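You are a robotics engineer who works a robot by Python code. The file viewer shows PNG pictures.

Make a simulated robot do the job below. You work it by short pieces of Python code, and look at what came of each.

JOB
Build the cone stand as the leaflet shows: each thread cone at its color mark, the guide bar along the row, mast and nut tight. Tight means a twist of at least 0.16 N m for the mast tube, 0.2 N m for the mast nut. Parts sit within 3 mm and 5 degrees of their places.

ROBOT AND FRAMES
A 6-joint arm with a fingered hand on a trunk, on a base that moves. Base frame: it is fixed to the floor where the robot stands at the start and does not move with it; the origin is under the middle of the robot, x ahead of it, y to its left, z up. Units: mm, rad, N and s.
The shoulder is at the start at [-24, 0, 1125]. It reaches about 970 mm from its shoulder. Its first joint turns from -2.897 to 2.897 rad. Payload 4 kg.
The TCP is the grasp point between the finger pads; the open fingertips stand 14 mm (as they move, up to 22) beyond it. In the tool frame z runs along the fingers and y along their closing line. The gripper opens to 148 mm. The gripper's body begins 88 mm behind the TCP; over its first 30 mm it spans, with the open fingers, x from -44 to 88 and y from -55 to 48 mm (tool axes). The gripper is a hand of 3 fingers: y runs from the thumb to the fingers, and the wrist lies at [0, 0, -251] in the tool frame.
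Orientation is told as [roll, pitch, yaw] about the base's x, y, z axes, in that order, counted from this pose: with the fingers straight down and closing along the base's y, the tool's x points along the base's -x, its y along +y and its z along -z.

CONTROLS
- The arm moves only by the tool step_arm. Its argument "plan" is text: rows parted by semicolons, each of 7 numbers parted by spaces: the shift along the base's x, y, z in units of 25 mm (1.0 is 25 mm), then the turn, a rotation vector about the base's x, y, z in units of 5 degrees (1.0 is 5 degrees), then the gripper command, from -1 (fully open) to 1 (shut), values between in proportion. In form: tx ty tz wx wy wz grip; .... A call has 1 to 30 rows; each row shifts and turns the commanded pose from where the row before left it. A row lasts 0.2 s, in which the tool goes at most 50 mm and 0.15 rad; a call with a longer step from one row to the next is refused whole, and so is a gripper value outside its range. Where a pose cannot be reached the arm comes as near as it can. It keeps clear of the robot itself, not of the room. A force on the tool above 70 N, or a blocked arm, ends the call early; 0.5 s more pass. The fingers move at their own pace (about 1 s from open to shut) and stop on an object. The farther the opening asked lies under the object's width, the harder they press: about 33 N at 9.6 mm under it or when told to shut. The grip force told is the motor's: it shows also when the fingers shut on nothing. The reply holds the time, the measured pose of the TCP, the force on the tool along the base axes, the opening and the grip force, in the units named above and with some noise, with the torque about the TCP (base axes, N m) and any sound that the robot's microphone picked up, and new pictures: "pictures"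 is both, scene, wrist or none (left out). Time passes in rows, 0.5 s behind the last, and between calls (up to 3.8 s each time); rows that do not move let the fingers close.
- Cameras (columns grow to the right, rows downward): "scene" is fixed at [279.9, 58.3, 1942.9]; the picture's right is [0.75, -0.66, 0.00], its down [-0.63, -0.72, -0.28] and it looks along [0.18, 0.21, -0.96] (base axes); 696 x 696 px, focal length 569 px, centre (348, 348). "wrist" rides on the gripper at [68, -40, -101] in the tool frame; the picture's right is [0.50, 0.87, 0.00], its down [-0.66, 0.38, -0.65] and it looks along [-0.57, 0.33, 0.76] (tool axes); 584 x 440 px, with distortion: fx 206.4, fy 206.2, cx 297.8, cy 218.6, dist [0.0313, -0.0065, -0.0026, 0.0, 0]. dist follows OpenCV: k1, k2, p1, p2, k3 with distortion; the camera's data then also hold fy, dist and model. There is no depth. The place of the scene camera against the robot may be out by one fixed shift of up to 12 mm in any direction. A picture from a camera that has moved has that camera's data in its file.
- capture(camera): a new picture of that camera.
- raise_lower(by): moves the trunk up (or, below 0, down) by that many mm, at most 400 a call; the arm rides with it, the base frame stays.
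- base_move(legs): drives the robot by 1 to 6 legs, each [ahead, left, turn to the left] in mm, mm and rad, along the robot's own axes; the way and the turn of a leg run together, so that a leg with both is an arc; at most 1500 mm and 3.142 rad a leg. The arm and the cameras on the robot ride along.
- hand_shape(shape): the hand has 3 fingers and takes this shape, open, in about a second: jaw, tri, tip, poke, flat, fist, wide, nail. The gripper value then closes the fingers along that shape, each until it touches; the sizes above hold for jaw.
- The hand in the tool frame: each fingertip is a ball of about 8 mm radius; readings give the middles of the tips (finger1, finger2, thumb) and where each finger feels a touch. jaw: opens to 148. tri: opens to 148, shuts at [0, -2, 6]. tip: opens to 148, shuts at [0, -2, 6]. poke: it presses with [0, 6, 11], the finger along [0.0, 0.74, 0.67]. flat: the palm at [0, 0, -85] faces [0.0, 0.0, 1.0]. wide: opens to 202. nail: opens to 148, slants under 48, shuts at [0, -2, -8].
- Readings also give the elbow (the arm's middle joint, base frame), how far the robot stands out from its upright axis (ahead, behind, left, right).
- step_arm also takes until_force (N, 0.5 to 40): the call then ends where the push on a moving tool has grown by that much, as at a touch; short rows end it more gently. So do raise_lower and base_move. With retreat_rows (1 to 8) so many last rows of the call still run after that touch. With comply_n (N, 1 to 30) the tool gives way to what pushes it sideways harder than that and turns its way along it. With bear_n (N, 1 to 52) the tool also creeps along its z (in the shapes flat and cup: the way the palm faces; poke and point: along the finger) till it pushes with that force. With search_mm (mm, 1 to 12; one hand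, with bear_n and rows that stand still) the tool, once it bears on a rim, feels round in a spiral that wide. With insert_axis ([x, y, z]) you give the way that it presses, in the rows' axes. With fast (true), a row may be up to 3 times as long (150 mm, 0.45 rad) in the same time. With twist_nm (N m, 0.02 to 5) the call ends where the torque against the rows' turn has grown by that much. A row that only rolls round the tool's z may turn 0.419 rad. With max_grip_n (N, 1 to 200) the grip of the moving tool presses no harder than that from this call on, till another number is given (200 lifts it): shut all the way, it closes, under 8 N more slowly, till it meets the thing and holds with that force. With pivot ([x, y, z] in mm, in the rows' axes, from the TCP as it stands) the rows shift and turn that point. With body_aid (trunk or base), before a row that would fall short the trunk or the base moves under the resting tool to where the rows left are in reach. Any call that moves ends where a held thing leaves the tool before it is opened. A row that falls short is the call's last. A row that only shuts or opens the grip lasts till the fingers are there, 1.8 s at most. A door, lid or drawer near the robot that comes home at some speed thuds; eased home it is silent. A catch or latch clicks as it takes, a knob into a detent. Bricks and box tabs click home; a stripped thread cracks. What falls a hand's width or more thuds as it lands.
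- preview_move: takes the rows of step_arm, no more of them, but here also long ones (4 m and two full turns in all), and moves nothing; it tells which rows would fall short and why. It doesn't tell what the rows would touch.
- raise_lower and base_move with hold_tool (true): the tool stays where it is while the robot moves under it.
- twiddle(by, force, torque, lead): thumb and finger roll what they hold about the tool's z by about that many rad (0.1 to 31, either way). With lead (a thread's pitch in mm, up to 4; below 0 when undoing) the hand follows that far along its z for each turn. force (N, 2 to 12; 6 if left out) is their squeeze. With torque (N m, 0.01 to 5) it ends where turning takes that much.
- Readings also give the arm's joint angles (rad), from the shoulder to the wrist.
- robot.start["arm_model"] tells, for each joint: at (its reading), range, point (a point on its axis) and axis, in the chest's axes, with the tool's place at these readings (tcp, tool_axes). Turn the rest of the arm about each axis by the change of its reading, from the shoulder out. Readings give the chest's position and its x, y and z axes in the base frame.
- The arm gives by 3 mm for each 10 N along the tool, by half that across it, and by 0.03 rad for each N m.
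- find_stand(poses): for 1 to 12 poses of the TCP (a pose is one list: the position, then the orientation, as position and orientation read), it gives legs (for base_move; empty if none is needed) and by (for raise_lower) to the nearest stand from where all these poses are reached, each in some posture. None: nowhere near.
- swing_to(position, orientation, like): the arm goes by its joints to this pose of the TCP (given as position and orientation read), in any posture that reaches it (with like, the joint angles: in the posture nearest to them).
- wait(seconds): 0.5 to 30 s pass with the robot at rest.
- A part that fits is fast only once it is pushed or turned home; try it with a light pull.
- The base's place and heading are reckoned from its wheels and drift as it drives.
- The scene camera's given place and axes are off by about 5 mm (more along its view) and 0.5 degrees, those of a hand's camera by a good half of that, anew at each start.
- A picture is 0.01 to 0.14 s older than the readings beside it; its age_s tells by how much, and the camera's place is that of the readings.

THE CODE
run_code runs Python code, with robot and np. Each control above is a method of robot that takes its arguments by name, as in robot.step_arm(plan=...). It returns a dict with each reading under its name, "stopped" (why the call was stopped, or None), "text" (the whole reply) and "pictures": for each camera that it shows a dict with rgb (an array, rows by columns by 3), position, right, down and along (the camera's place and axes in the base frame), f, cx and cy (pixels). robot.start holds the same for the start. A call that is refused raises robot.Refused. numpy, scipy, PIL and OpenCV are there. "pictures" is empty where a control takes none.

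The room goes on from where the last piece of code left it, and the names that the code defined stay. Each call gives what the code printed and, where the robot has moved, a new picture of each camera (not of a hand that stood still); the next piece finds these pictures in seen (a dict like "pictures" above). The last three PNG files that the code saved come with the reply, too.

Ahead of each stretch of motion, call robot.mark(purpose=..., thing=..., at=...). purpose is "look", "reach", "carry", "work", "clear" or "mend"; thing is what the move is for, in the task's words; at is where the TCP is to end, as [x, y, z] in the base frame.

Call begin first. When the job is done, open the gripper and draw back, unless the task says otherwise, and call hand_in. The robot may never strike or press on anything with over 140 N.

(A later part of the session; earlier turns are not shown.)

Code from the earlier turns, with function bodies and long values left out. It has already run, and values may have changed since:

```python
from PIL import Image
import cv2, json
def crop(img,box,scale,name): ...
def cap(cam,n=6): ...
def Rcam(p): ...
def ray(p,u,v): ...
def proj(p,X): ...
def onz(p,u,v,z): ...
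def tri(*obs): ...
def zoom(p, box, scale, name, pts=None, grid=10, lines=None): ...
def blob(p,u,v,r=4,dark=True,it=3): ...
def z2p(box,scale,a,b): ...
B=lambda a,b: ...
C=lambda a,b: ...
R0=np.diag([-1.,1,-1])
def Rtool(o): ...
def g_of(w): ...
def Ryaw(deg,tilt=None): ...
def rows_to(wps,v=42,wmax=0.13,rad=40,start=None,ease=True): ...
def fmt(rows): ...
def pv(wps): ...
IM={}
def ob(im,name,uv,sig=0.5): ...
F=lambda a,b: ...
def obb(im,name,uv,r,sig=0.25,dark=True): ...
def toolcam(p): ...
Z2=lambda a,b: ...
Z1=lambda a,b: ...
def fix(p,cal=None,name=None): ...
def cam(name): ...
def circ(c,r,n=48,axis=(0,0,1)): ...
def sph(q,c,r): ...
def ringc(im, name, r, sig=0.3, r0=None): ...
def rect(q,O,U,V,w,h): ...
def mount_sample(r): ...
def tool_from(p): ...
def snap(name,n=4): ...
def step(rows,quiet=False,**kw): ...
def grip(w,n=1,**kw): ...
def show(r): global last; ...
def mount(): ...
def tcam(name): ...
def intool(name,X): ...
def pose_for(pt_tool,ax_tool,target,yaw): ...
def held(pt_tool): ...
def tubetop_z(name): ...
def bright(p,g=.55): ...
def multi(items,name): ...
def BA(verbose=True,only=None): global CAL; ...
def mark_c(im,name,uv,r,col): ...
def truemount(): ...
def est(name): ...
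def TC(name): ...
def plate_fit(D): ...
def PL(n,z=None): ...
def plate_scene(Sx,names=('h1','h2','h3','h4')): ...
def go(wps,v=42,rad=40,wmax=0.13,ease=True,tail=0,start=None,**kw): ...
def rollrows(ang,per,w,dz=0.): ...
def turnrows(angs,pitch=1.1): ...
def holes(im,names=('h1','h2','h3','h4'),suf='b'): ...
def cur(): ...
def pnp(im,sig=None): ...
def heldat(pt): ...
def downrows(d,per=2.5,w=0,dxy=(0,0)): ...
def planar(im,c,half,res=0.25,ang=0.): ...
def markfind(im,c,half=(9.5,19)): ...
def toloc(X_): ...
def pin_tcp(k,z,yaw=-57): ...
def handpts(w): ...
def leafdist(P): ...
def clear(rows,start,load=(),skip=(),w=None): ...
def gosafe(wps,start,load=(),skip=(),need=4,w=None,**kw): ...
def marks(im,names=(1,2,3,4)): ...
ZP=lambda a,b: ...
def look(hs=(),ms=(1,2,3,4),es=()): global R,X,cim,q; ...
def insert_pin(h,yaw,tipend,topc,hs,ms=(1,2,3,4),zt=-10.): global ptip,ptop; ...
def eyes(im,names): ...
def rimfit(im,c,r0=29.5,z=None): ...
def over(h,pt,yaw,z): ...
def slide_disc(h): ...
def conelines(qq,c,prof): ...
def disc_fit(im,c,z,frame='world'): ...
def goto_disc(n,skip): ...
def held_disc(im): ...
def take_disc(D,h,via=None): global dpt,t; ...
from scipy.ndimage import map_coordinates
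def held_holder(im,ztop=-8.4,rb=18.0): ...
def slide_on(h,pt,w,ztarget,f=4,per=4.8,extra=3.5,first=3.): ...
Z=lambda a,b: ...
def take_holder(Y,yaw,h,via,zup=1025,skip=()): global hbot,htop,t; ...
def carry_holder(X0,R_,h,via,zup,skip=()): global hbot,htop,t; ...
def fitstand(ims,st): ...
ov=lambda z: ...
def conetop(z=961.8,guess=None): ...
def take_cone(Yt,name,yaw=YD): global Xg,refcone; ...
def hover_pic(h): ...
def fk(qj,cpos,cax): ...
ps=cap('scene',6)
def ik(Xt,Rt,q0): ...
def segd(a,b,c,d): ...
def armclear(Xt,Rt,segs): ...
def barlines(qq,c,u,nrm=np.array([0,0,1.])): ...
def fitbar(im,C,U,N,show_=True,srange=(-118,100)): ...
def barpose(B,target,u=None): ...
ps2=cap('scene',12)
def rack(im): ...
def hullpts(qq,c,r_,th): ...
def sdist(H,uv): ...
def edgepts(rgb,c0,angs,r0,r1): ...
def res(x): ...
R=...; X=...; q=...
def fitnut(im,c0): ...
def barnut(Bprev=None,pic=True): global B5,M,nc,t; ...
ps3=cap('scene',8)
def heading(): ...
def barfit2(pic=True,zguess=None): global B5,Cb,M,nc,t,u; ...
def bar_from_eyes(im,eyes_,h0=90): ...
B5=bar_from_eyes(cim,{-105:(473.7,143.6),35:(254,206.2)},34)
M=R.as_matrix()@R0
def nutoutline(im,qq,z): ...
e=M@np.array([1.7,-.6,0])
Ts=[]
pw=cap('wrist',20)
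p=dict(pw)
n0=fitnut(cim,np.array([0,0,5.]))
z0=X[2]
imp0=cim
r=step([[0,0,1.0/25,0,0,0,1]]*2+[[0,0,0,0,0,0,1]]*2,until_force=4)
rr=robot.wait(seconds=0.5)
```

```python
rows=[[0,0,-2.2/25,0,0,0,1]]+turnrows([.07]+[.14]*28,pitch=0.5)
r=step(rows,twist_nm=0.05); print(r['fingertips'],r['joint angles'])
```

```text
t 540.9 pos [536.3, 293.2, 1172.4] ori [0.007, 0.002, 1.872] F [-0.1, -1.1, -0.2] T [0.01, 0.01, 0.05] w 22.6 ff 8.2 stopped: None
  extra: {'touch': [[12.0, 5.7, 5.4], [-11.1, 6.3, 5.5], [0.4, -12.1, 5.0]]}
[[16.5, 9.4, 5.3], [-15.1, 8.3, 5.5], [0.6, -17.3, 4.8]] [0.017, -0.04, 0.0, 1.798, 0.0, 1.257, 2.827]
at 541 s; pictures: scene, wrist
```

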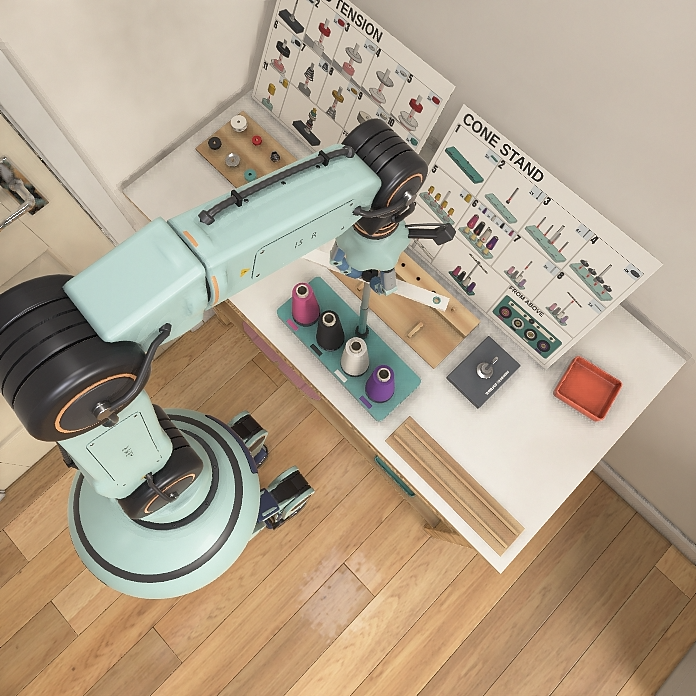

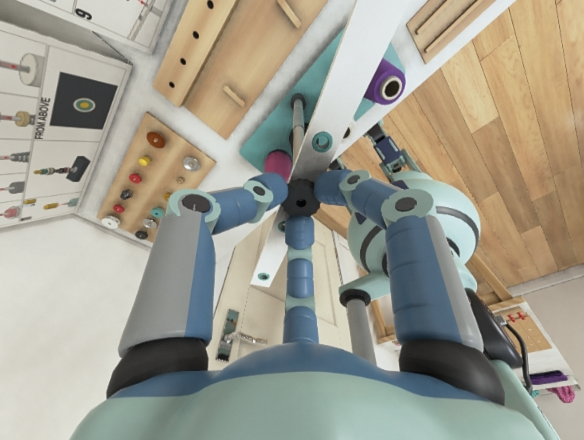

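```python
ps4=cap('scene',24)
def crop(p,b): return p['rgb'][b[1]:b[3],b[0]:b[2]].astype(float)
b=(350,298,376,342); A=[crop(p,b) for p in (ps,ps2,ps3,ps4)]
A=[a*A[0][-20:].mean()/a[-20:].mean() for a in A]
D=[128+4*(A[i]-A[0]) for i in (1,2,3)]
o=np.hstack([np.clip(a*1.8,0,255) for a in A]+[np.clip(d,0,255) for d in D]).astype(np.uint8)
Image.fromarray(o).resize((o.shape[1]*7,o.shape[0]*7),Image.BICUBIC).save('a.png')
zoom(IM['w92'],(60,70,180,170),8,'b.png',grid=None)
```

```text
at 541 s; pictures: a.png, b.png
```

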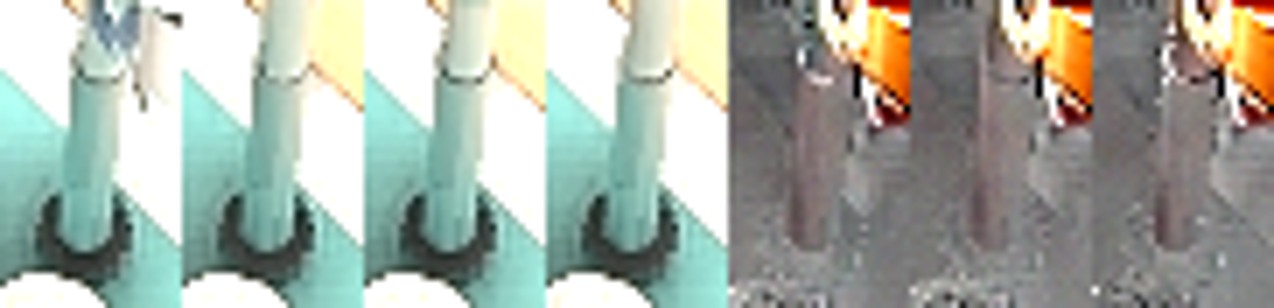

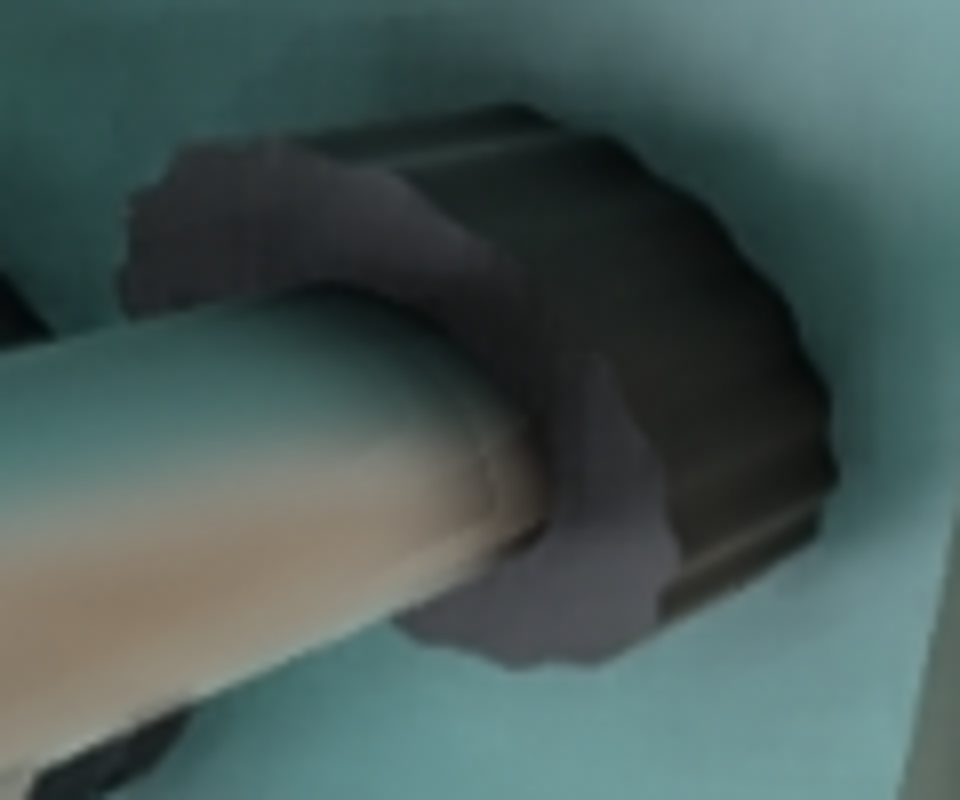

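```python
pw=cap('wrist',20); look(ms=()); it=[]
for im in('w88','w89','w90','w91','w113',cim):
    qq=cam(im); uv=proj(qq,PL('stud',1020.3)); print(im,uv)
    if not(12<uv[0]<570 and 12<uv[1]<428): continue
    it.append((IM[im],(uv[0]-11,uv[1]-16,uv[0]+11,uv[1]+10),11,None))
multi(it,'a.png')
for im in('w88','w89','w90'):
    qq=cam(im); uv=proj(qq,PL('stud',1020.3)); u0=int(round(uv[0])); print(im,[(v,IM[im]['rgb'][v,u0-1:u0+2].mean(0).round().astype(int).tolist()) for v in range(int(uv[1])-11,int(uv[1])-1)])
```

```text
w122 tcp [534.45, 293.16, 1172.54] [0.0073, 0.0007, 1.8729]
w88 [300.  154.1]
w89 [301.1 156.3]
w90 [301.  157.5]
w91 [3443.7 -438.3]
w113 [296.7 130.8]
w122 [298.2 129.4]
w88 [(143, [76, 101, 97]), (144, [77, 102, 98]), (145, [79, 101, 97]), (146, [85, 101, 98]), (147, [94, 103, 99]), (148, [95, 98, 95]), (149, [92, 94, 90]), (150, [86, 89, 85]), (151, [101, 108, 103]), (152, [112, 122, 116])]
w89 [(145, [77, 101, 97]), (146, [79, 102, 98]), (147, [81, 102, 98]), (148, [84, 100, 96]), (149, [78, 87, 84]), (150, [84, 90, 86]), (151, [111, 119, 114]), (152, [113, 122, 116]), (153, [112, 122, 116]), (154, [114, 123, 116])]
w90 [(146, [79, 102, 98]), (147, [80, 102, 97]), (148, [81, 102, 98]), (149, [84, 101, 97]), (150, [82, 94, 90]), (151, [82, 89, 85]), (152, [103, 110, 105]), (153, [111, 119, 112]), (154, [111, 119, 113]), (155, [112, 121, 114])]
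at 541 s; pictures: a.png
```

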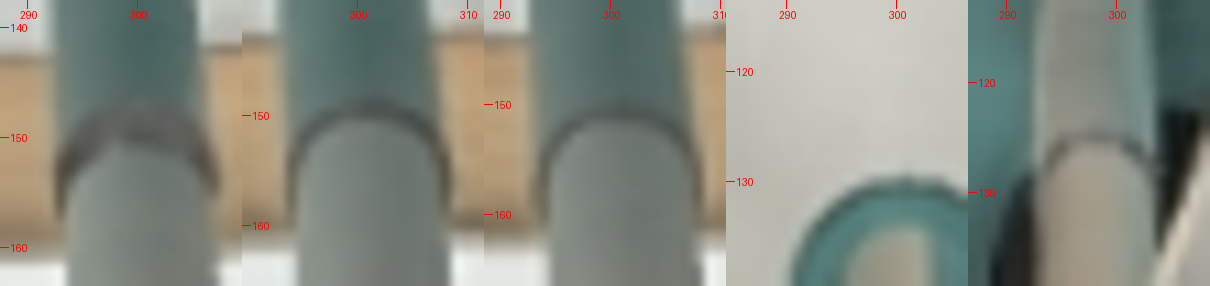

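```python
robot.mark(purpose='mend',thing='upper mast rod',at=[535,294,1168])
back=last['joint angles'][6]+1.51
r=step([[0,0,0,0,0,0,g_of(38)]]+rollrows(-back,.40,38)); print(r['joint angles'])
look(ms=(1,2,3,4)); t=TC(cim); M=R.as_matrix()@R0; imq0=cim
uv=blob(IM[cim],300,203,r=8.5,it=5); nz=X[2]-1166.1; nc=onz(t,*uv,nz); print(uv,nc,heldat(nc))
zoom(IM[cim],(200,80,400,260),5,'a.png',grid=20)
```

```text
t 544.3 pos [536.2, 292.6, 1172.1] ori [0.009, 0.004, -0.067] F [0.6, 0.4, -0.4] T [-0.01, 0.01, 0.0] w 38.2 ff 0.0 stopped: None
[0.024, -0.04, 0.0, 1.798, 0.014, 1.257, -1.527]
w123 tcp [535.54, 292.28, 1172.05] [0.0107, 0.004, -0.0663]
  m1 [-0.29, -0.87]  m2 [0.38, -0.42]  m3 [0.32, -0.59]
w123 corr [-0.1  0.4  0.2  0.4  0.1 -0.6] res 1.3 tcp [536.1, 293.23, 1172.03] [0.011, 0.0042, -0.067]
[297.9 201.8] [ 0.2 -1.6  5.9] [ 535.8  291.7 1166.1]
at 544 s; pictures: scene, wrist, a.png
```

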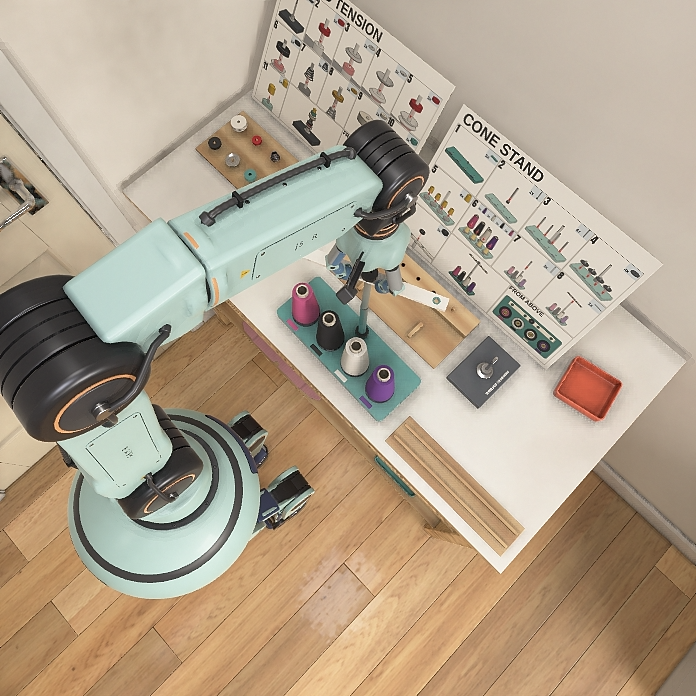

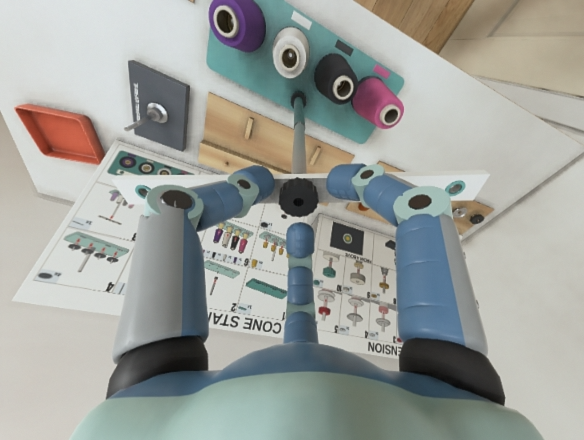

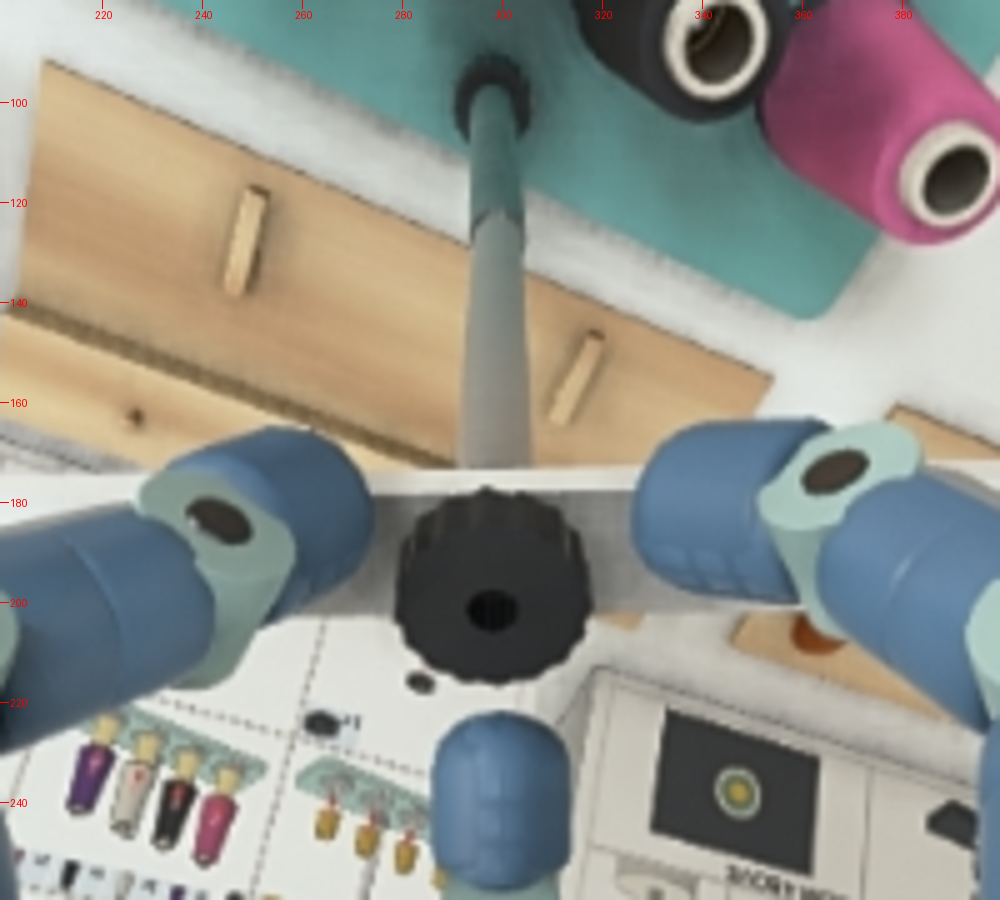

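```python
e=M@np.array([.2,-2.0,0])
r=step([[e[0]/25,e[1]/25,-2.5/25,0,0,0,g_of(32)],[0,0,0,0,0,0,1]],max_grip_n=32); print(r['fingertips'])
if not(r.get('touch') and all(a is not None for a in r['touch'])): raise RuntimeError('grasp')
look(); imq1=cim; z1=r['position'][2]; t=TC(cim); nq=onz(t,*blob(IM[cim],300,205,r=8.5,it=5),X[2]-1166.1); P_=heldat(nq); print(nq,P_)
d=np.clip(PL('stud')[:2]-P_[:2],-2,2)
r=step([[d[0]/25,d[1]/25,-.5/25,0,0,0,1]]+downrows(11,1.0,0),until_force=24); print(r['fingertips'],r['position'][2]-z1)
look(); imq2=cim
multi([(IM[imq1],(270,105,330,235),7,None),(IM[imq2],(270,105,330,235),7,None)],'a.png')
```

```text
t 546.1 pos [536.9, 290.6, 1168.8] ori [0.008, 0.003, -0.072] F [-0.1, -0.9, 0.6] T [0.0, 0.0, 0.01] w 13.3 ff 27.3 stopped: None
  extra: {'touch': [[11.9, 12.4, 6.2], [-12.7, 12.8, 5.1], [-1.1, 1.4, 6.3]]}
[[18.7, 10.9, 5.3], [-20.5, 11.8, 5.0], [0.9, -4.2, 6.2]]
w124 tcp [536.06, 288.62, 1168.88] [0.0068, 0.0043, -0.0745]
  m1 [1.22, 0.41]  m2 [1.5, 0.88]  m3 [1.14, 0.46]
w124 corr [-0.9 -0.4 -0.  -0.3  0.8  0.3] res 1.1 tcp [535.76, 288.8, 1168.57] [0.0065, 0.0051, -0.0742]
[-0.8  2.8  2.5] [ 536.8  291.6 1166.1]
t 549.6 pos [534.5, 289.8, 1166.9] ori [0.006, -0.003, -0.069] F [-0.5, -7.2, 2.3] T [-0.06, 0.0, -0.01] w 1.3 ff 31.7 stopped: stopped in row 12: the force on the tool changed by as much as was asked; the commanded pose now lies on the row's line, as far along as the tool got
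  extra: {'stopped in row 12': "the force on the tool changed by as much as was asked; the commanded pose now lies on the row's line, as far along as the tool got"}
[[6.7, -0.2, 5.7], [-7.4, 0.0, 3.6], [0.5, -3.3, 2.4]] -1.8999999999998636
w125 tcp [534.14, 290.64, 1169.36] [0.0039, -0.0045, -0.0691]
  m1 [-0.3, 0.93]  m2 [0.2, 1.22]  m3 [0.02, 0.6]
w125 corr [-0.  -0.6 -0.3 -0.6 -0.  -0.2] res 1.1 tcp [534.84, 290.59, 1168.82] [0.0033, -0.0045, -0.0693]
at 550 s; pictures: scene, wrist, a.png
```

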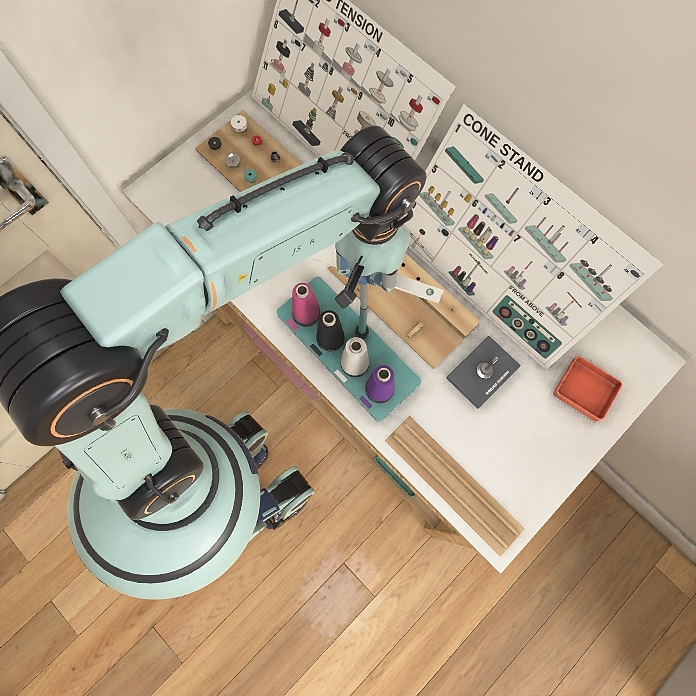

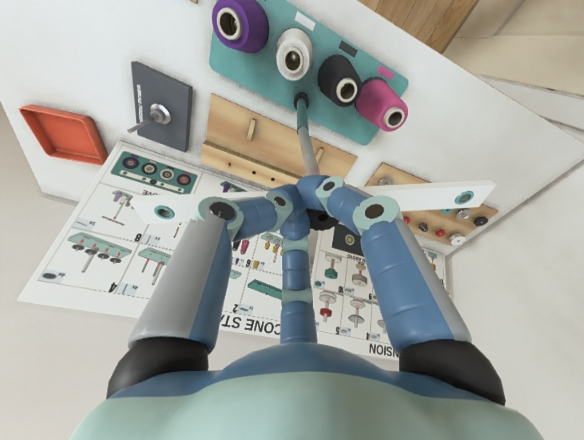

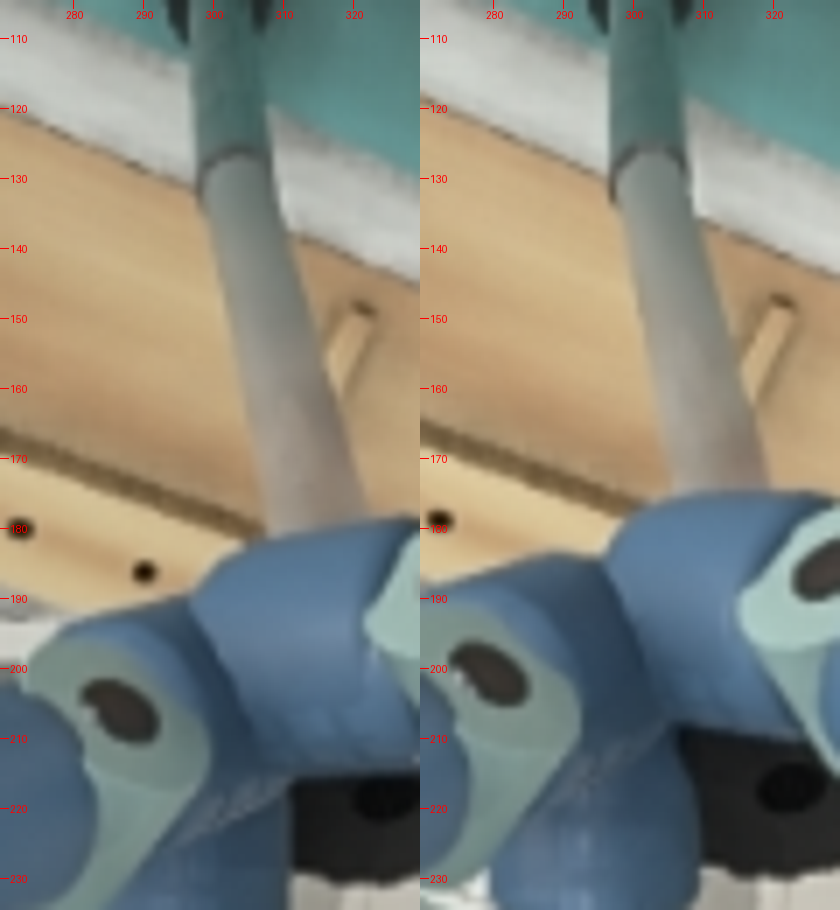

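```python
robot.mark(purpose='mend',thing='upper mast rod',at=[535,275,1172])
rows=[[0,-2/25,1/25,0,0,0,1],[0,-3/25,1/25,0,0,0,1],[0,-3/25,1/25,0,0,0,1],[0,-3/25,0,0,0,0,1],[0,-3/25,0,0,0,0,1],[0,-3/25,0,0,0,0,1],[0,-2/25,0,0,0,0,1]]
r=step(rows,max_grip_n=10); print(r['fingertips'])
look(); t=TC(cim)
zoom(IM[cim],(240,80,400,260),5,'a.png',grid=20,lines=[proj(q,circ(PL('stud',z),r_)) for z,r_ in((1020.3,7),(1166.1,12.7))])
```

```text
t 551.5 pos [533.7, 274.5, 1169.7] ori [0.008, -0.004, -0.071] F [1.4, 1.0, 0.1] T [0.03, -0.02, 0.03] w 0.0 ff 10.8 stopped: None
[[7.1, 2.6, 6.9], [-7.8, 2.5, 5.8], [0.5, -4.8, 4.5]]
w126 tcp [533.5, 272.8, 1172.15] [0.0065, -0.0028, -0.0694]
  m1 [0.13, -1.14]  m2 [0.6, -0.82]  m3 [0.41, -1.46]
w126 corr [-0.3  0.8 -0.1  0.7  0.2 -0.2] res 1.0 tcp [533.91, 274.29, 1171.81] [0.0072, -0.0025, -0.0696]
at 551 s; pictures: scene, wrist, a.png
```

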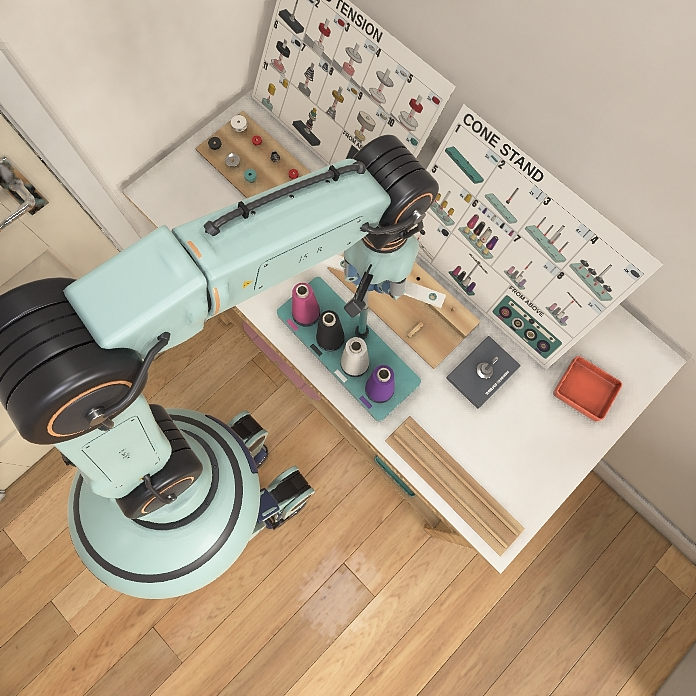

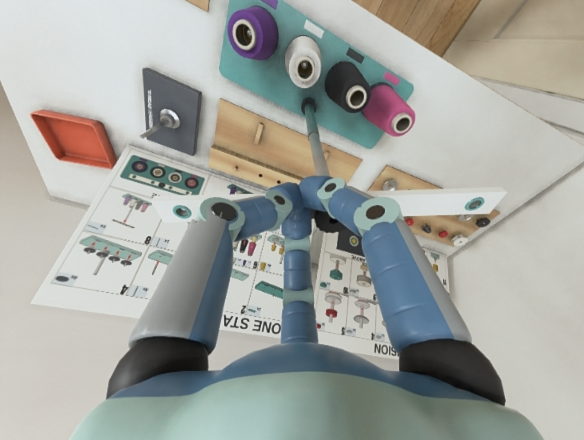

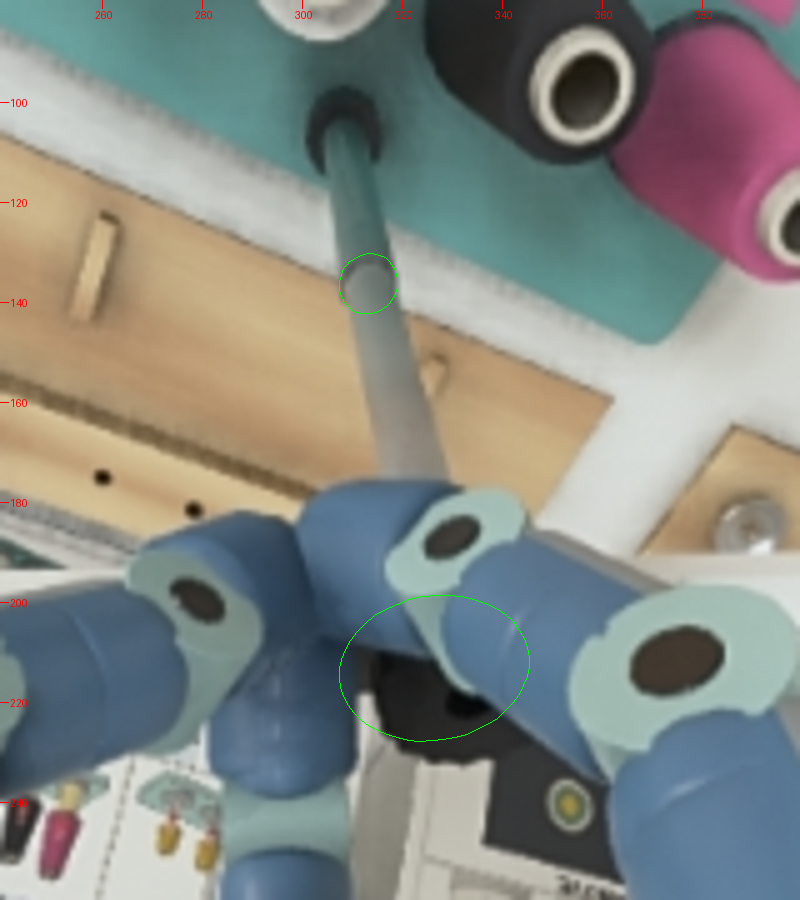

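```python
imr0=cim
r=go([((X[0],X[1],1192),R,10),((538,300,1190),R,44)],start=(X,R),v=14,rad=[6])
look(); t=TC(cim); M=R.as_matrix()@R0; imr1=cim
zoom(IM[cim],(130,80,490,260),3.3,'a.png',grid=20,lines=[proj(q,circ(PL('stud',z),r_)) for z,r_ in((1020.3,7),(1166.1,12.7))])
ps5=cap('scene',12); qs=fix(ps5)
zoom(ps5,(285,225,455,345),6,'b.png',lines=[proj(qs,np.array([PL('stud',884),PL('stud',1166)]))])
```

```text
t 553.0 pos [539.7, 298.7, 1188.6] ori [0.008, -0.004, -0.071] F [0.6, 0.5, 0.0] T [0.01, -0.01, 0.04] w 43.9 ff 0.1 stopped: None
w127 tcp [538.59, 299.69, 1189.48] [0.0069, -0.003, -0.0714]
  m1 [0.83, 1.12]  m2 [1.15, 1.37]
w127 corr [-0.7 -0.8 -0.  -0.8  0.6 -0. ] res 0.7 tcp [538.52, 299.36, 1189.18] [0.0061, -0.0024, -0.0714]
at 553 s; pictures: scene, wrist, a.png, b.png
```

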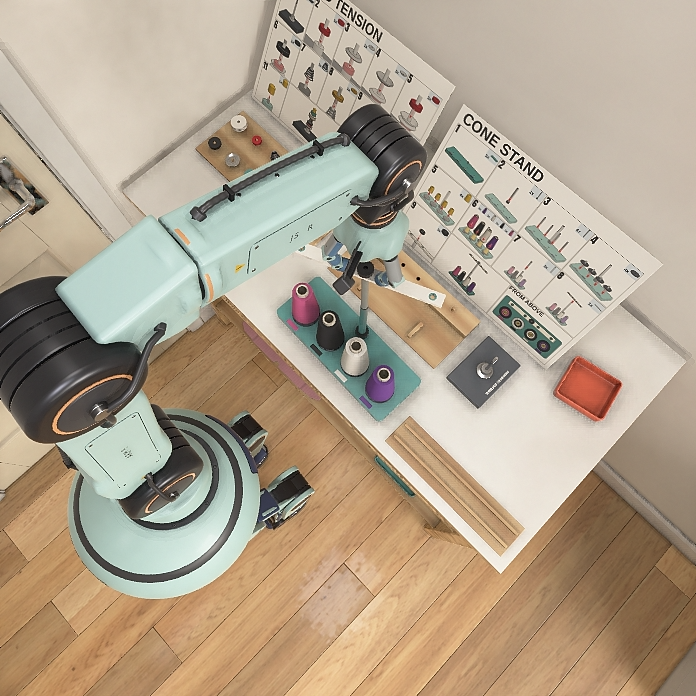

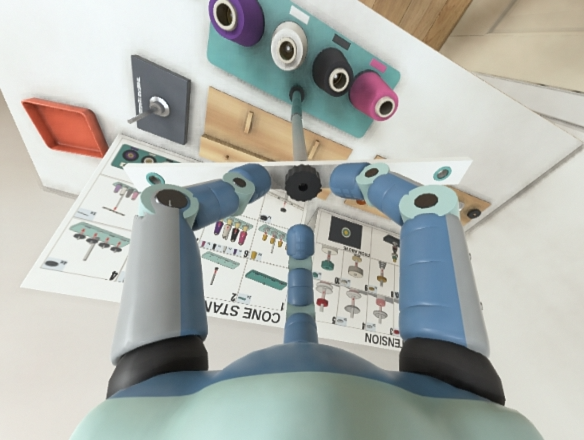

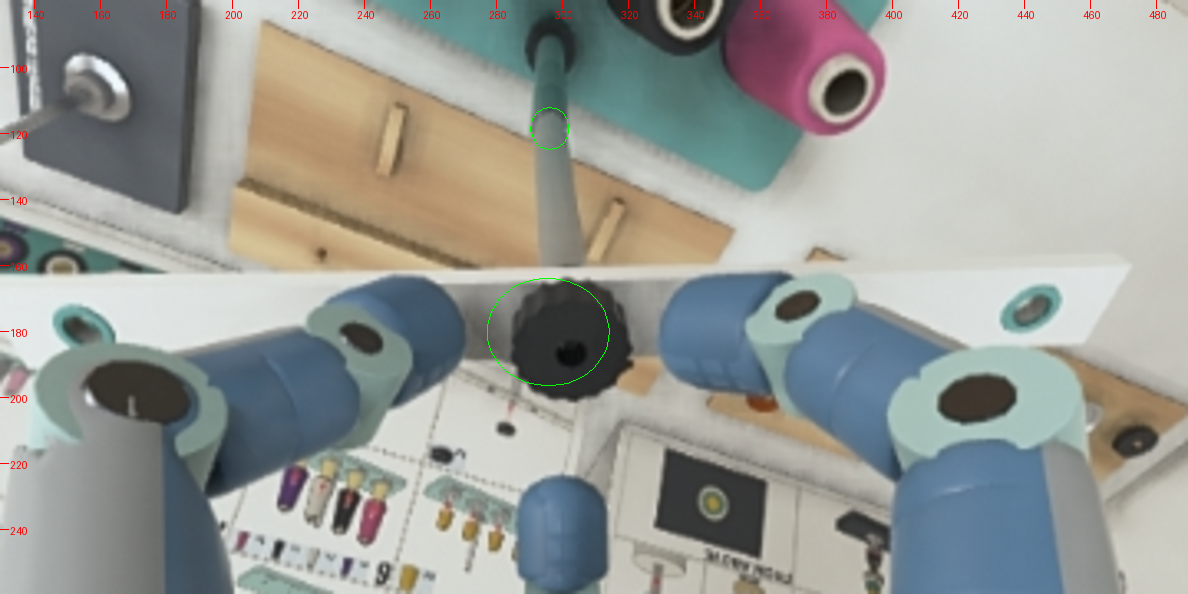

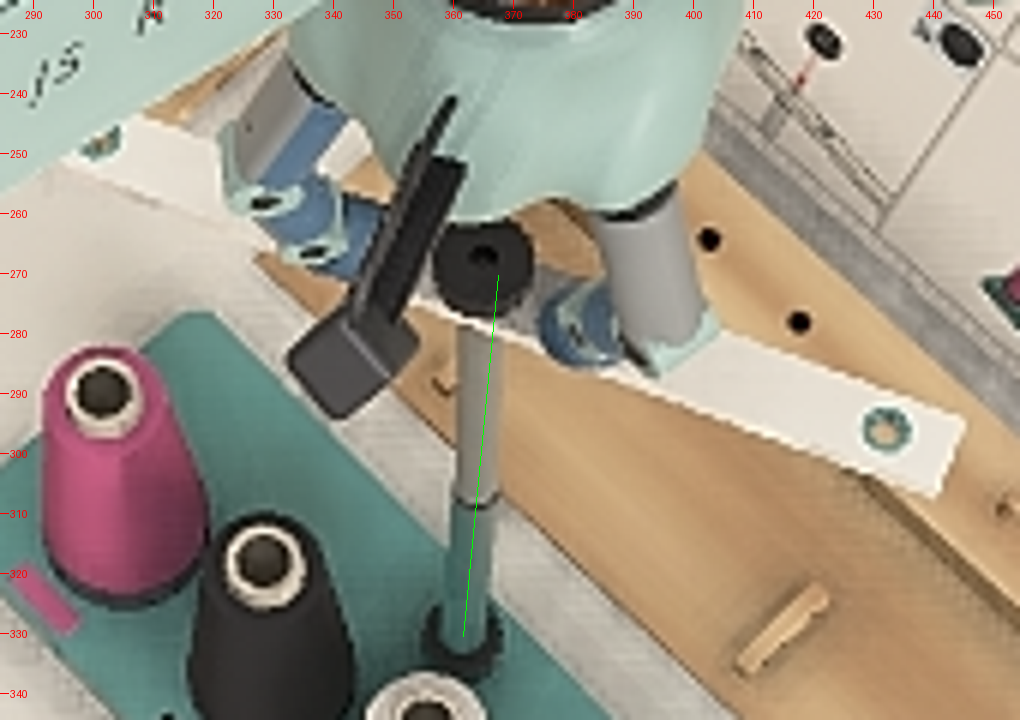

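```python
uvw=blob(IM[cim],302.5,186.5,r=8,it=5); uvs=blob(ps5,365,267.3,r=4.5,it=5); print(uvw,uvs)
print(tri((q,*uvw),(qs,*uvs)),onz(q,*uvw,1166.1),onz(qs,*uvs,1166.1))
print(tri((q,*uvw),(cam(imr0),332.5,220.5)))
print(tri((q,441.8,172.8),(qs,*blob(ps5,301,248.3,r=5))),tri((q,154.8,179.3),(qs,432.3,296)))
Bq=bar_from_eyes(cim,{105:(441.8,172.8),-105:(154.8,179.3)},118); print(heldat(Bq[0]))
```

```text
[302.7 187.1] [365.3 266.7]
(array([ 534.7,  299.8, 1169.6]), [0.0, 0.0]) [ 536.6  300.9 1166.1] [ 535.8  300.9 1166.1]
(array([ 535.9,  300.3, 1167.9]), [0.3, 0.3])
(array([ 488.5,  389.3, 1154.8]), [0.7, 0.7]) (array([ 581.2,  204.8, 1158.1]), [0.3, 0.3])
eyes fit [1.32, -2.85, 34.91] 117.06 -0.0 0.95
[ 537.1  296.8 1154.3]
at 553 s; pictures: none, as the robot has not moved
```

```python
Np=np.array([535.6,300.3]); o=M@np.array([-.2,.6,0]); d=Np-o[:2]-X[:2]; g5=g_of(5)
r=step([[d[0]/25,d[1]/25,0,0,0,0,g_of(20)],[0,0,0,0,0,0,g5]]+downrows(12,1.5,5),until_force=5,max_grip_n=20); print(r['fingertips'])
look(); print(X); ims0=cim
zoom(IM[cim],(250,100,350,240),6,'a.png',grid=20,lines=[proj(q,circ(PL('stud',1020.3),7)),proj(q,circ([*Np,X[2]-15.4],12.7))])
```

```text
t 556.3 pos [534.2, 300.3, 1182.4] ori [0.008, -0.004, -0.071] F [0.0, -0.4, 2.5] T [-0.02, -0.02, 0.03] w 4.8 ff 0.1 stopped: stopped in row 9: the force on the tool changed by as much as was asked; the commanded pose now lies on the row's line, as far along as the tool got
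  extra: {'touch': [None, None, [-1.3, -10.7, 15.7]], 'stopped in row 9': "the force on the tool changed by as much as was asked; the commanded pose now lies on the row's line, as far along as the tool got"}
[[9.4, 4.8, 6.0], [-9.0, 5.2, 5.6], [0.0, -9.8, 5.9]]
w128 tcp [535.0, 299.39, 1182.82] [0.0054, -0.0045, -0.0705]
  m1 [1.59, -1.02]  m2 [1.98, -0.56]
w128 corr [-1.3  0.4  0.3  0.5  1.1 -0. ] res 0.8 tcp [534.33, 300.45, 1182.87] [0.0058, -0.0034, -0.0706]
[ 534.3  300.5 1182.9]
at 556 s; pictures: scene, wrist, a.png
```

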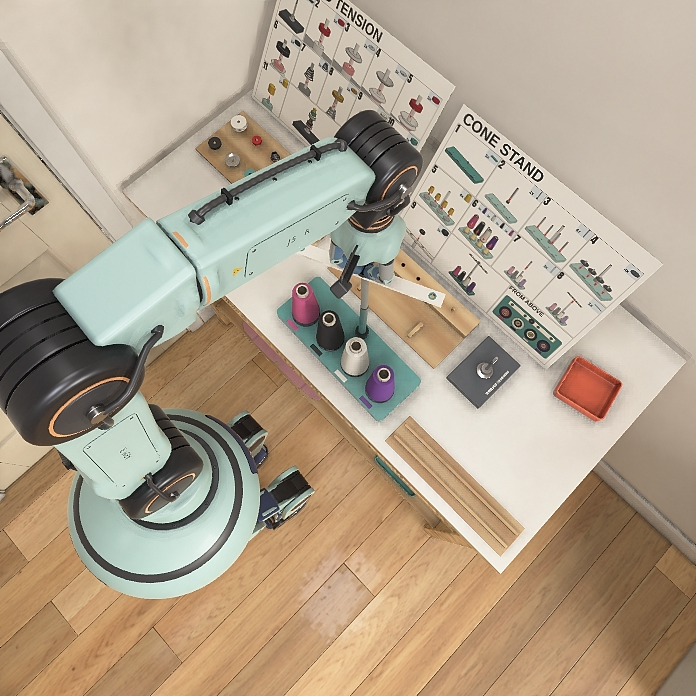

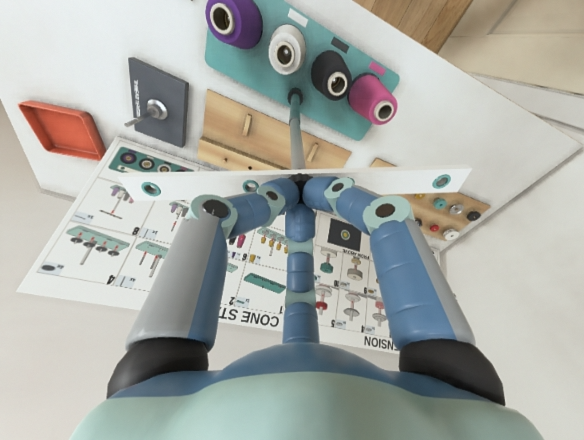

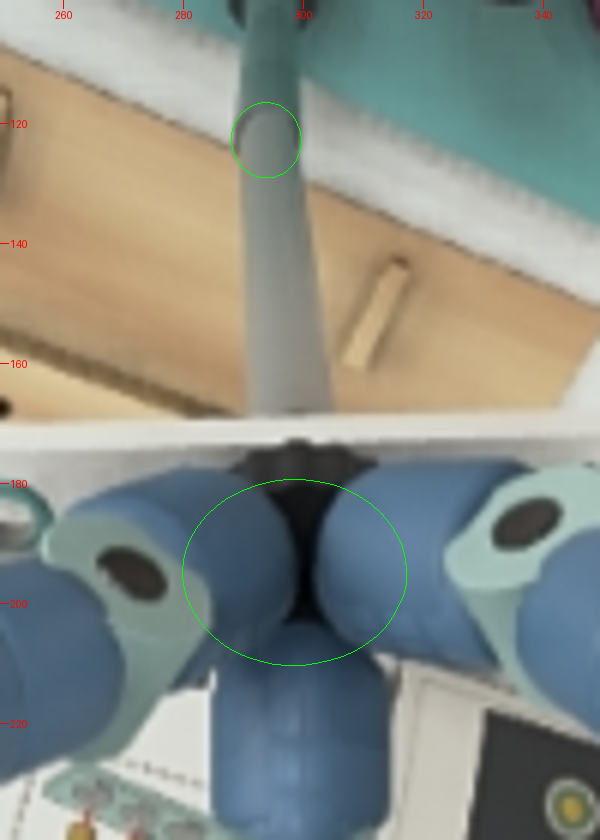

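```python
rows=[[0,0,-1.5/25,0,0,0,g5]]+[[-.15/25,-1.45/25,0,0,0,0,g5]]*4+[[0]*6+[g5]]*2
r=step(rows); print(r['fingertips'])
look(); ims1=cim
if abs(r['force'][0])<3 and abs(r['force'][1])<3:
    r=step(downrows(12,1.0,5),until_force=26); print(r['fingertips'])
    look(); ims2=cim
    multi([(IM[k],(270,100,330,235),7,None) for k in(ims0,ims1,ims2)],'a.png')
```

```text
t 558.0 pos [534.5, 294.4, 1181.2] ori [0.008, -0.004, -0.071] F [-1.2, 0.6, 2.2] T [0.0, 0.02, -0.02] w 5.7 ff 0.0 stopped: None
  extra: {'mean force': [-0.38, -0.16, 2.88], 'touch': [None, None, [-0.8, -12.7, 15.0]]}
[[9.4, 4.8, 6.0], [-9.0, 5.2, 5.6], [0.0, -12.4, 6.2]]
w129 tcp [533.22, 293.47, 1182.35] [0.0039, -0.0044, -0.0687]
  m1 [-0.32, -1.94]  m2 [0.18, -1.4]  m3 [-0.12, -1.71]
w129 corr [ 0.1  1.1  0.2  1.  -0.1 -0.2] res 1.0 tcp [533.99, 295.29, 1182.35] [0.0049, -0.0043, -0.0689]
t 560.9 pos [534.5, 294.6, 1178.0] ori [0.003, -0.01, -0.071] F [-0.1, -0.3, 24.7] T [-0.1, 0.02, -0.04] w 6.2 ff 0.2 stopped: None
  extra: {'touch': [[8.4, 3.5, 15.5], [-7.1, 5.1, 15.2], [-1.1, -12.1, 14.9]]}
[[9.4, 4.4, 4.7], [-9.0, 5.2, 5.6], [-0.3, -10.8, 4.8]]
w130 tcp [532.43, 292.24, 1180.88] [0.0049, -0.0099, -0.07]
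  m1 [-0.59, -0.84]  m2 [-0.14, -0.76]  m3 [-0.39, -1.22]
w130 corr [ 0.3  0.7 -0.2  0.6 -0.2 -0.2] res 0.8 tcp [533.41, 293.59, 1180.49] [0.0055, -0.0101, -0.0702]
at 561 s; pictures: scene, wrist, a.png
```

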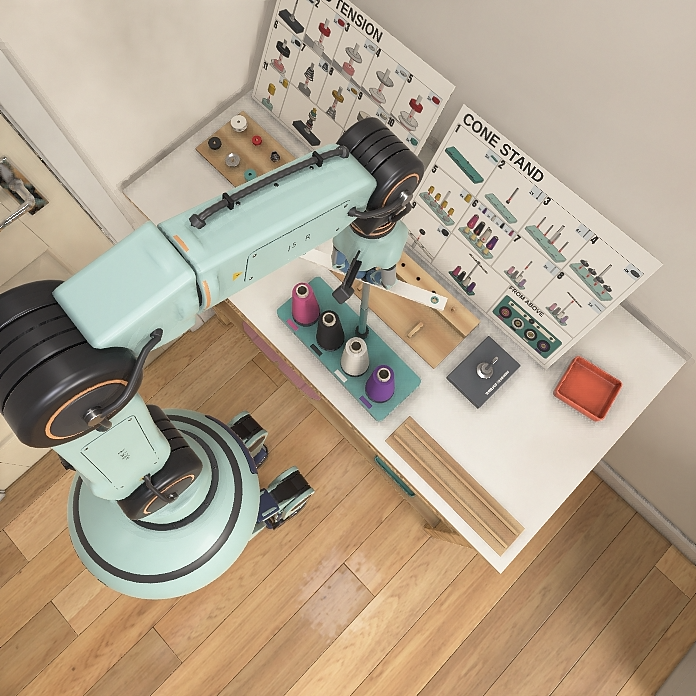

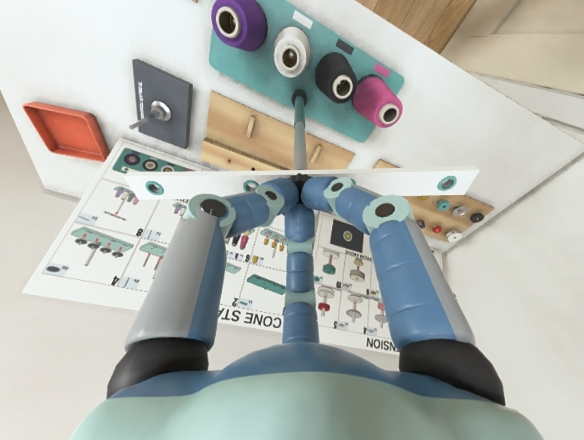

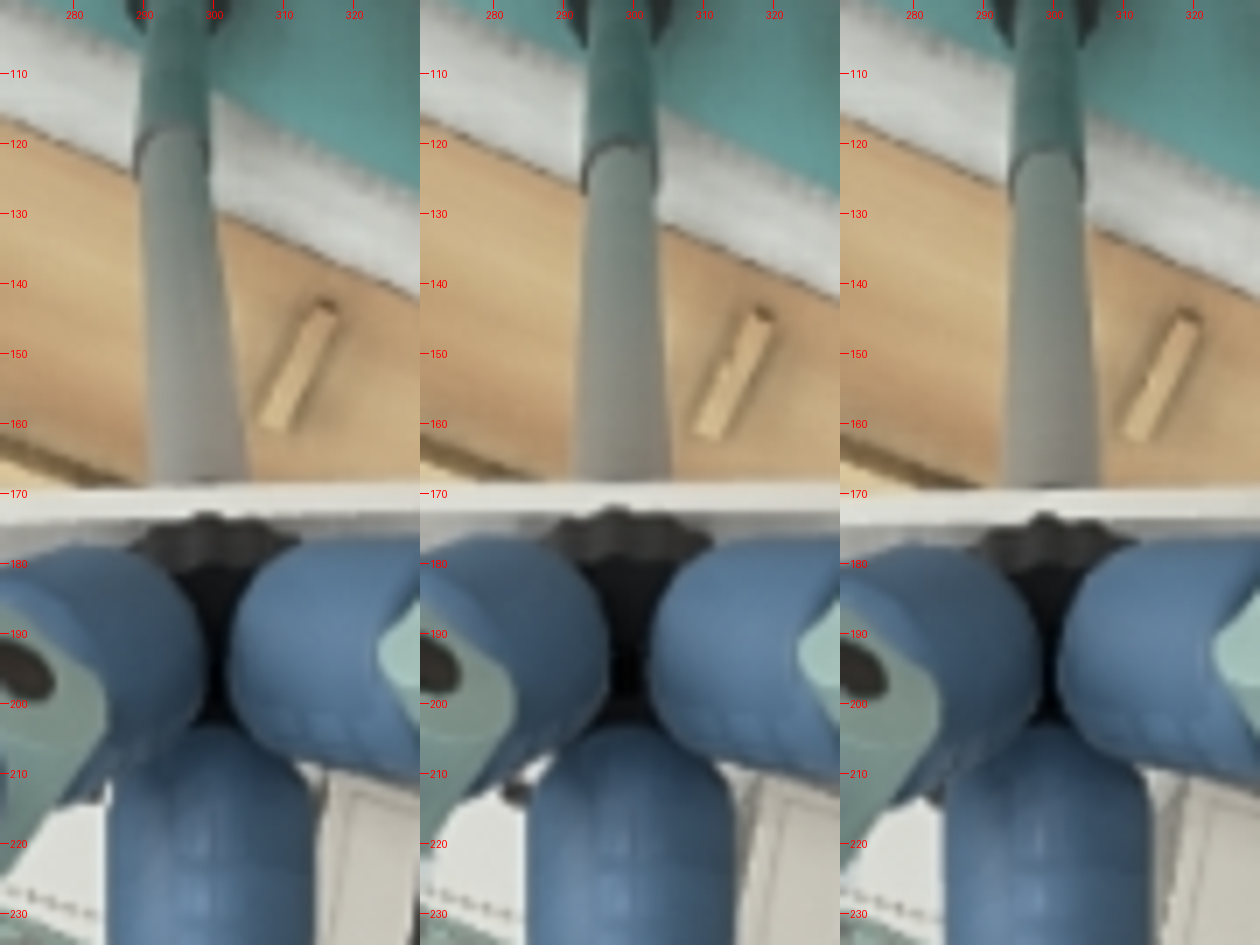

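```python
def bar_now(h0):
    """bar heading from its eyes, with the hole held on the hand's axis"""
    t=TC(cim); M=R.as_matrix()@R0; rgb=IM[cim]['rgb'].astype(np.float32); teal=cv2.GaussianBlur(np.clip(rgb[...,1]-rgb[...,0],0,60)-np.clip(rgb[...,2]-rgb[...,1],0,60),(0,0),.7)
    an=np.linspace(0,2*np.pi,16,endpoint=False); ring=np.c_[np.cos(an),np.sin(an),0*an]
    def score(h,C):
        U=np.array([np.cos(np.radians(h)),np.sin(np.radians(h)),0]); sc=0
        for s in(-105,-35,35,105):
            uv=proj(q,C+s*U+4.9*ring); uo=proj(q,C+s*U+8.2*ring)
            if uo.min()>0 and uo[:,0].max()<583 and uo[:,1].max()<439: sc+=max(0,map_coordinates(teal,[uv[:,1],uv[:,0]],order=1).mean()-map_coordinates(teal,[uo[:,1],uo[:,0]],order=1).mean())
        return sc
    best=max(((score(h,np.array([X[0]+dx,X[1]+dy,1152.6+dz])),h,dx,dy,dz) for h in np.arange(h0-30,h0+30,1.) for dx in(-2,0,2) for dy in(-2,0,2) for dz in(-1.5,1.5)))
    from scipy.optimize import minimize
    s=minimize(lambda x:-score(x[0],np.array([X[0]+x[1],X[1]+x[2],1152.6+x[3]]))+.1*(x[1]**2+x[2]**2+x[3]**2),best[1:],method='Nelder-Mead',options=dict(initial_simplex=np.array(best[1:])+np.vstack([np.zeros(4),np.eye(4)*.7])))
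    print('bar heading',round(s.x[0],2),'centre',np.round([X[0]+s.x[1],X[1]+s.x[2],1152.6+s.x[3]],1).tolist(),'score',round(-s.fun,1)); return s.x[0]
hb=bar_now(117)
robot.mark(purpose='work',thing='mast nut',at=[534,294,1180])
r=step(rollrows(.25,.05,5),twist_nm=0.25); print(r['fingertips'])
look(); hb=bar_now(110)
```

```text
bar heading 116.92 centre [534.8, 293.7, 1152.7] score 97.1
t 562.4 pos [535.0, 294.8, 1177.9] ori [0.004, -0.009, -0.318] F [-0.4, -0.9, 24.5] T [-0.1, 0.04, 0.05] w 5.4 ff 0.1 stopped: None
  extra: {'touch': [[8.1, 3.1, 14.9], [-7.2, 4.8, 15.2], [1.3, -10.7, 13.8]]}
[[8.8, 4.8, 5.2], [-8.5, 5.1, 6.3], [-0.3, -10.0, 4.9]]
w131 tcp [533.29, 293.31, 1179.05] [0.0032, -0.009, -0.3186]
  m1 [0.16, -0.77]  m2 [0.54, -0.48]  m3 [0.24, -0.76]
w131 corr [-0.2  0.5  0.   0.4  0.2 -0. ] res 0.9 tcp [533.76, 294.4, 1178.84] [0.0035, -0.0087, -0.3187]
bar heading 115.77 centre [534.7, 294.2, 1151.3] score 98.4
at 562 s; pictures: scene, wrist
```

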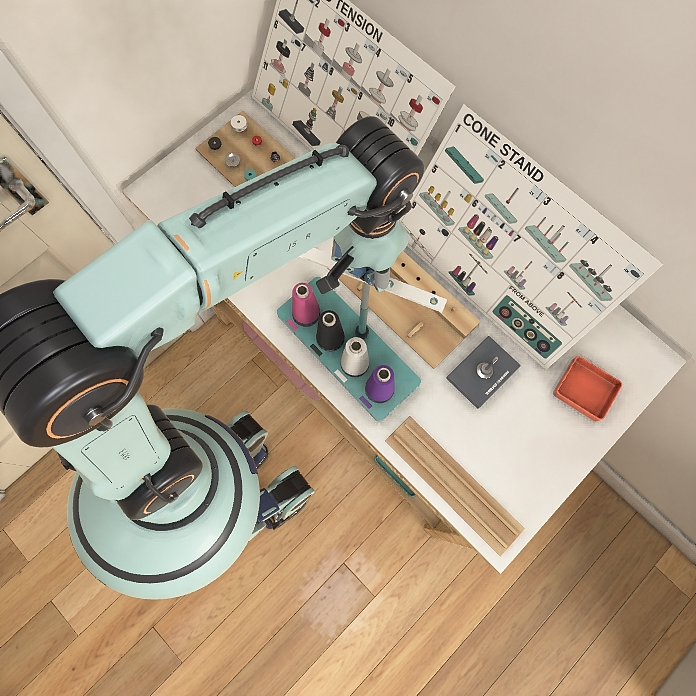

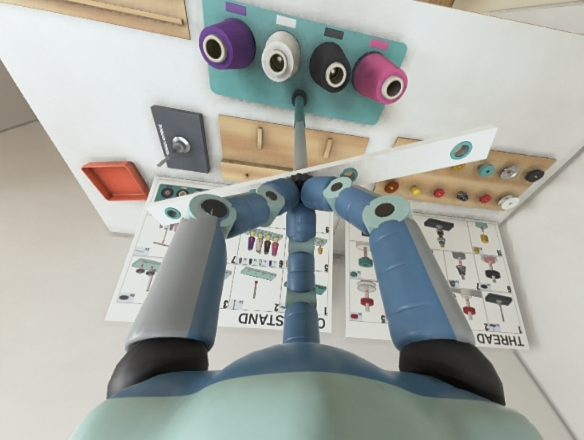

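```python
def tz(n=4):
    v=[robot.wait(seconds=0.5) for _ in range(n)]; print('Tz',[a['wrist_torque'][2] for a in v],'F',v[-1]['mean force'],v[-1].get('heard')); return np.mean([a['wrist_torque'][2] for a in v])
def knurl(ims,name='a.png'):
    it=[]
    for k in ims:
        p=dict(IM[k]); p['rgb']=np.clip(p['rgb'].astype(float)*2.2,0,255).astype(np.uint8); it.append((p,(282,165,318,192),int(1200/len(ims)/36),None))
    multi(it,name)
knurl([ims2,cim]); ims3=cim
```

```text
at 562 s; pictures: a.png
```

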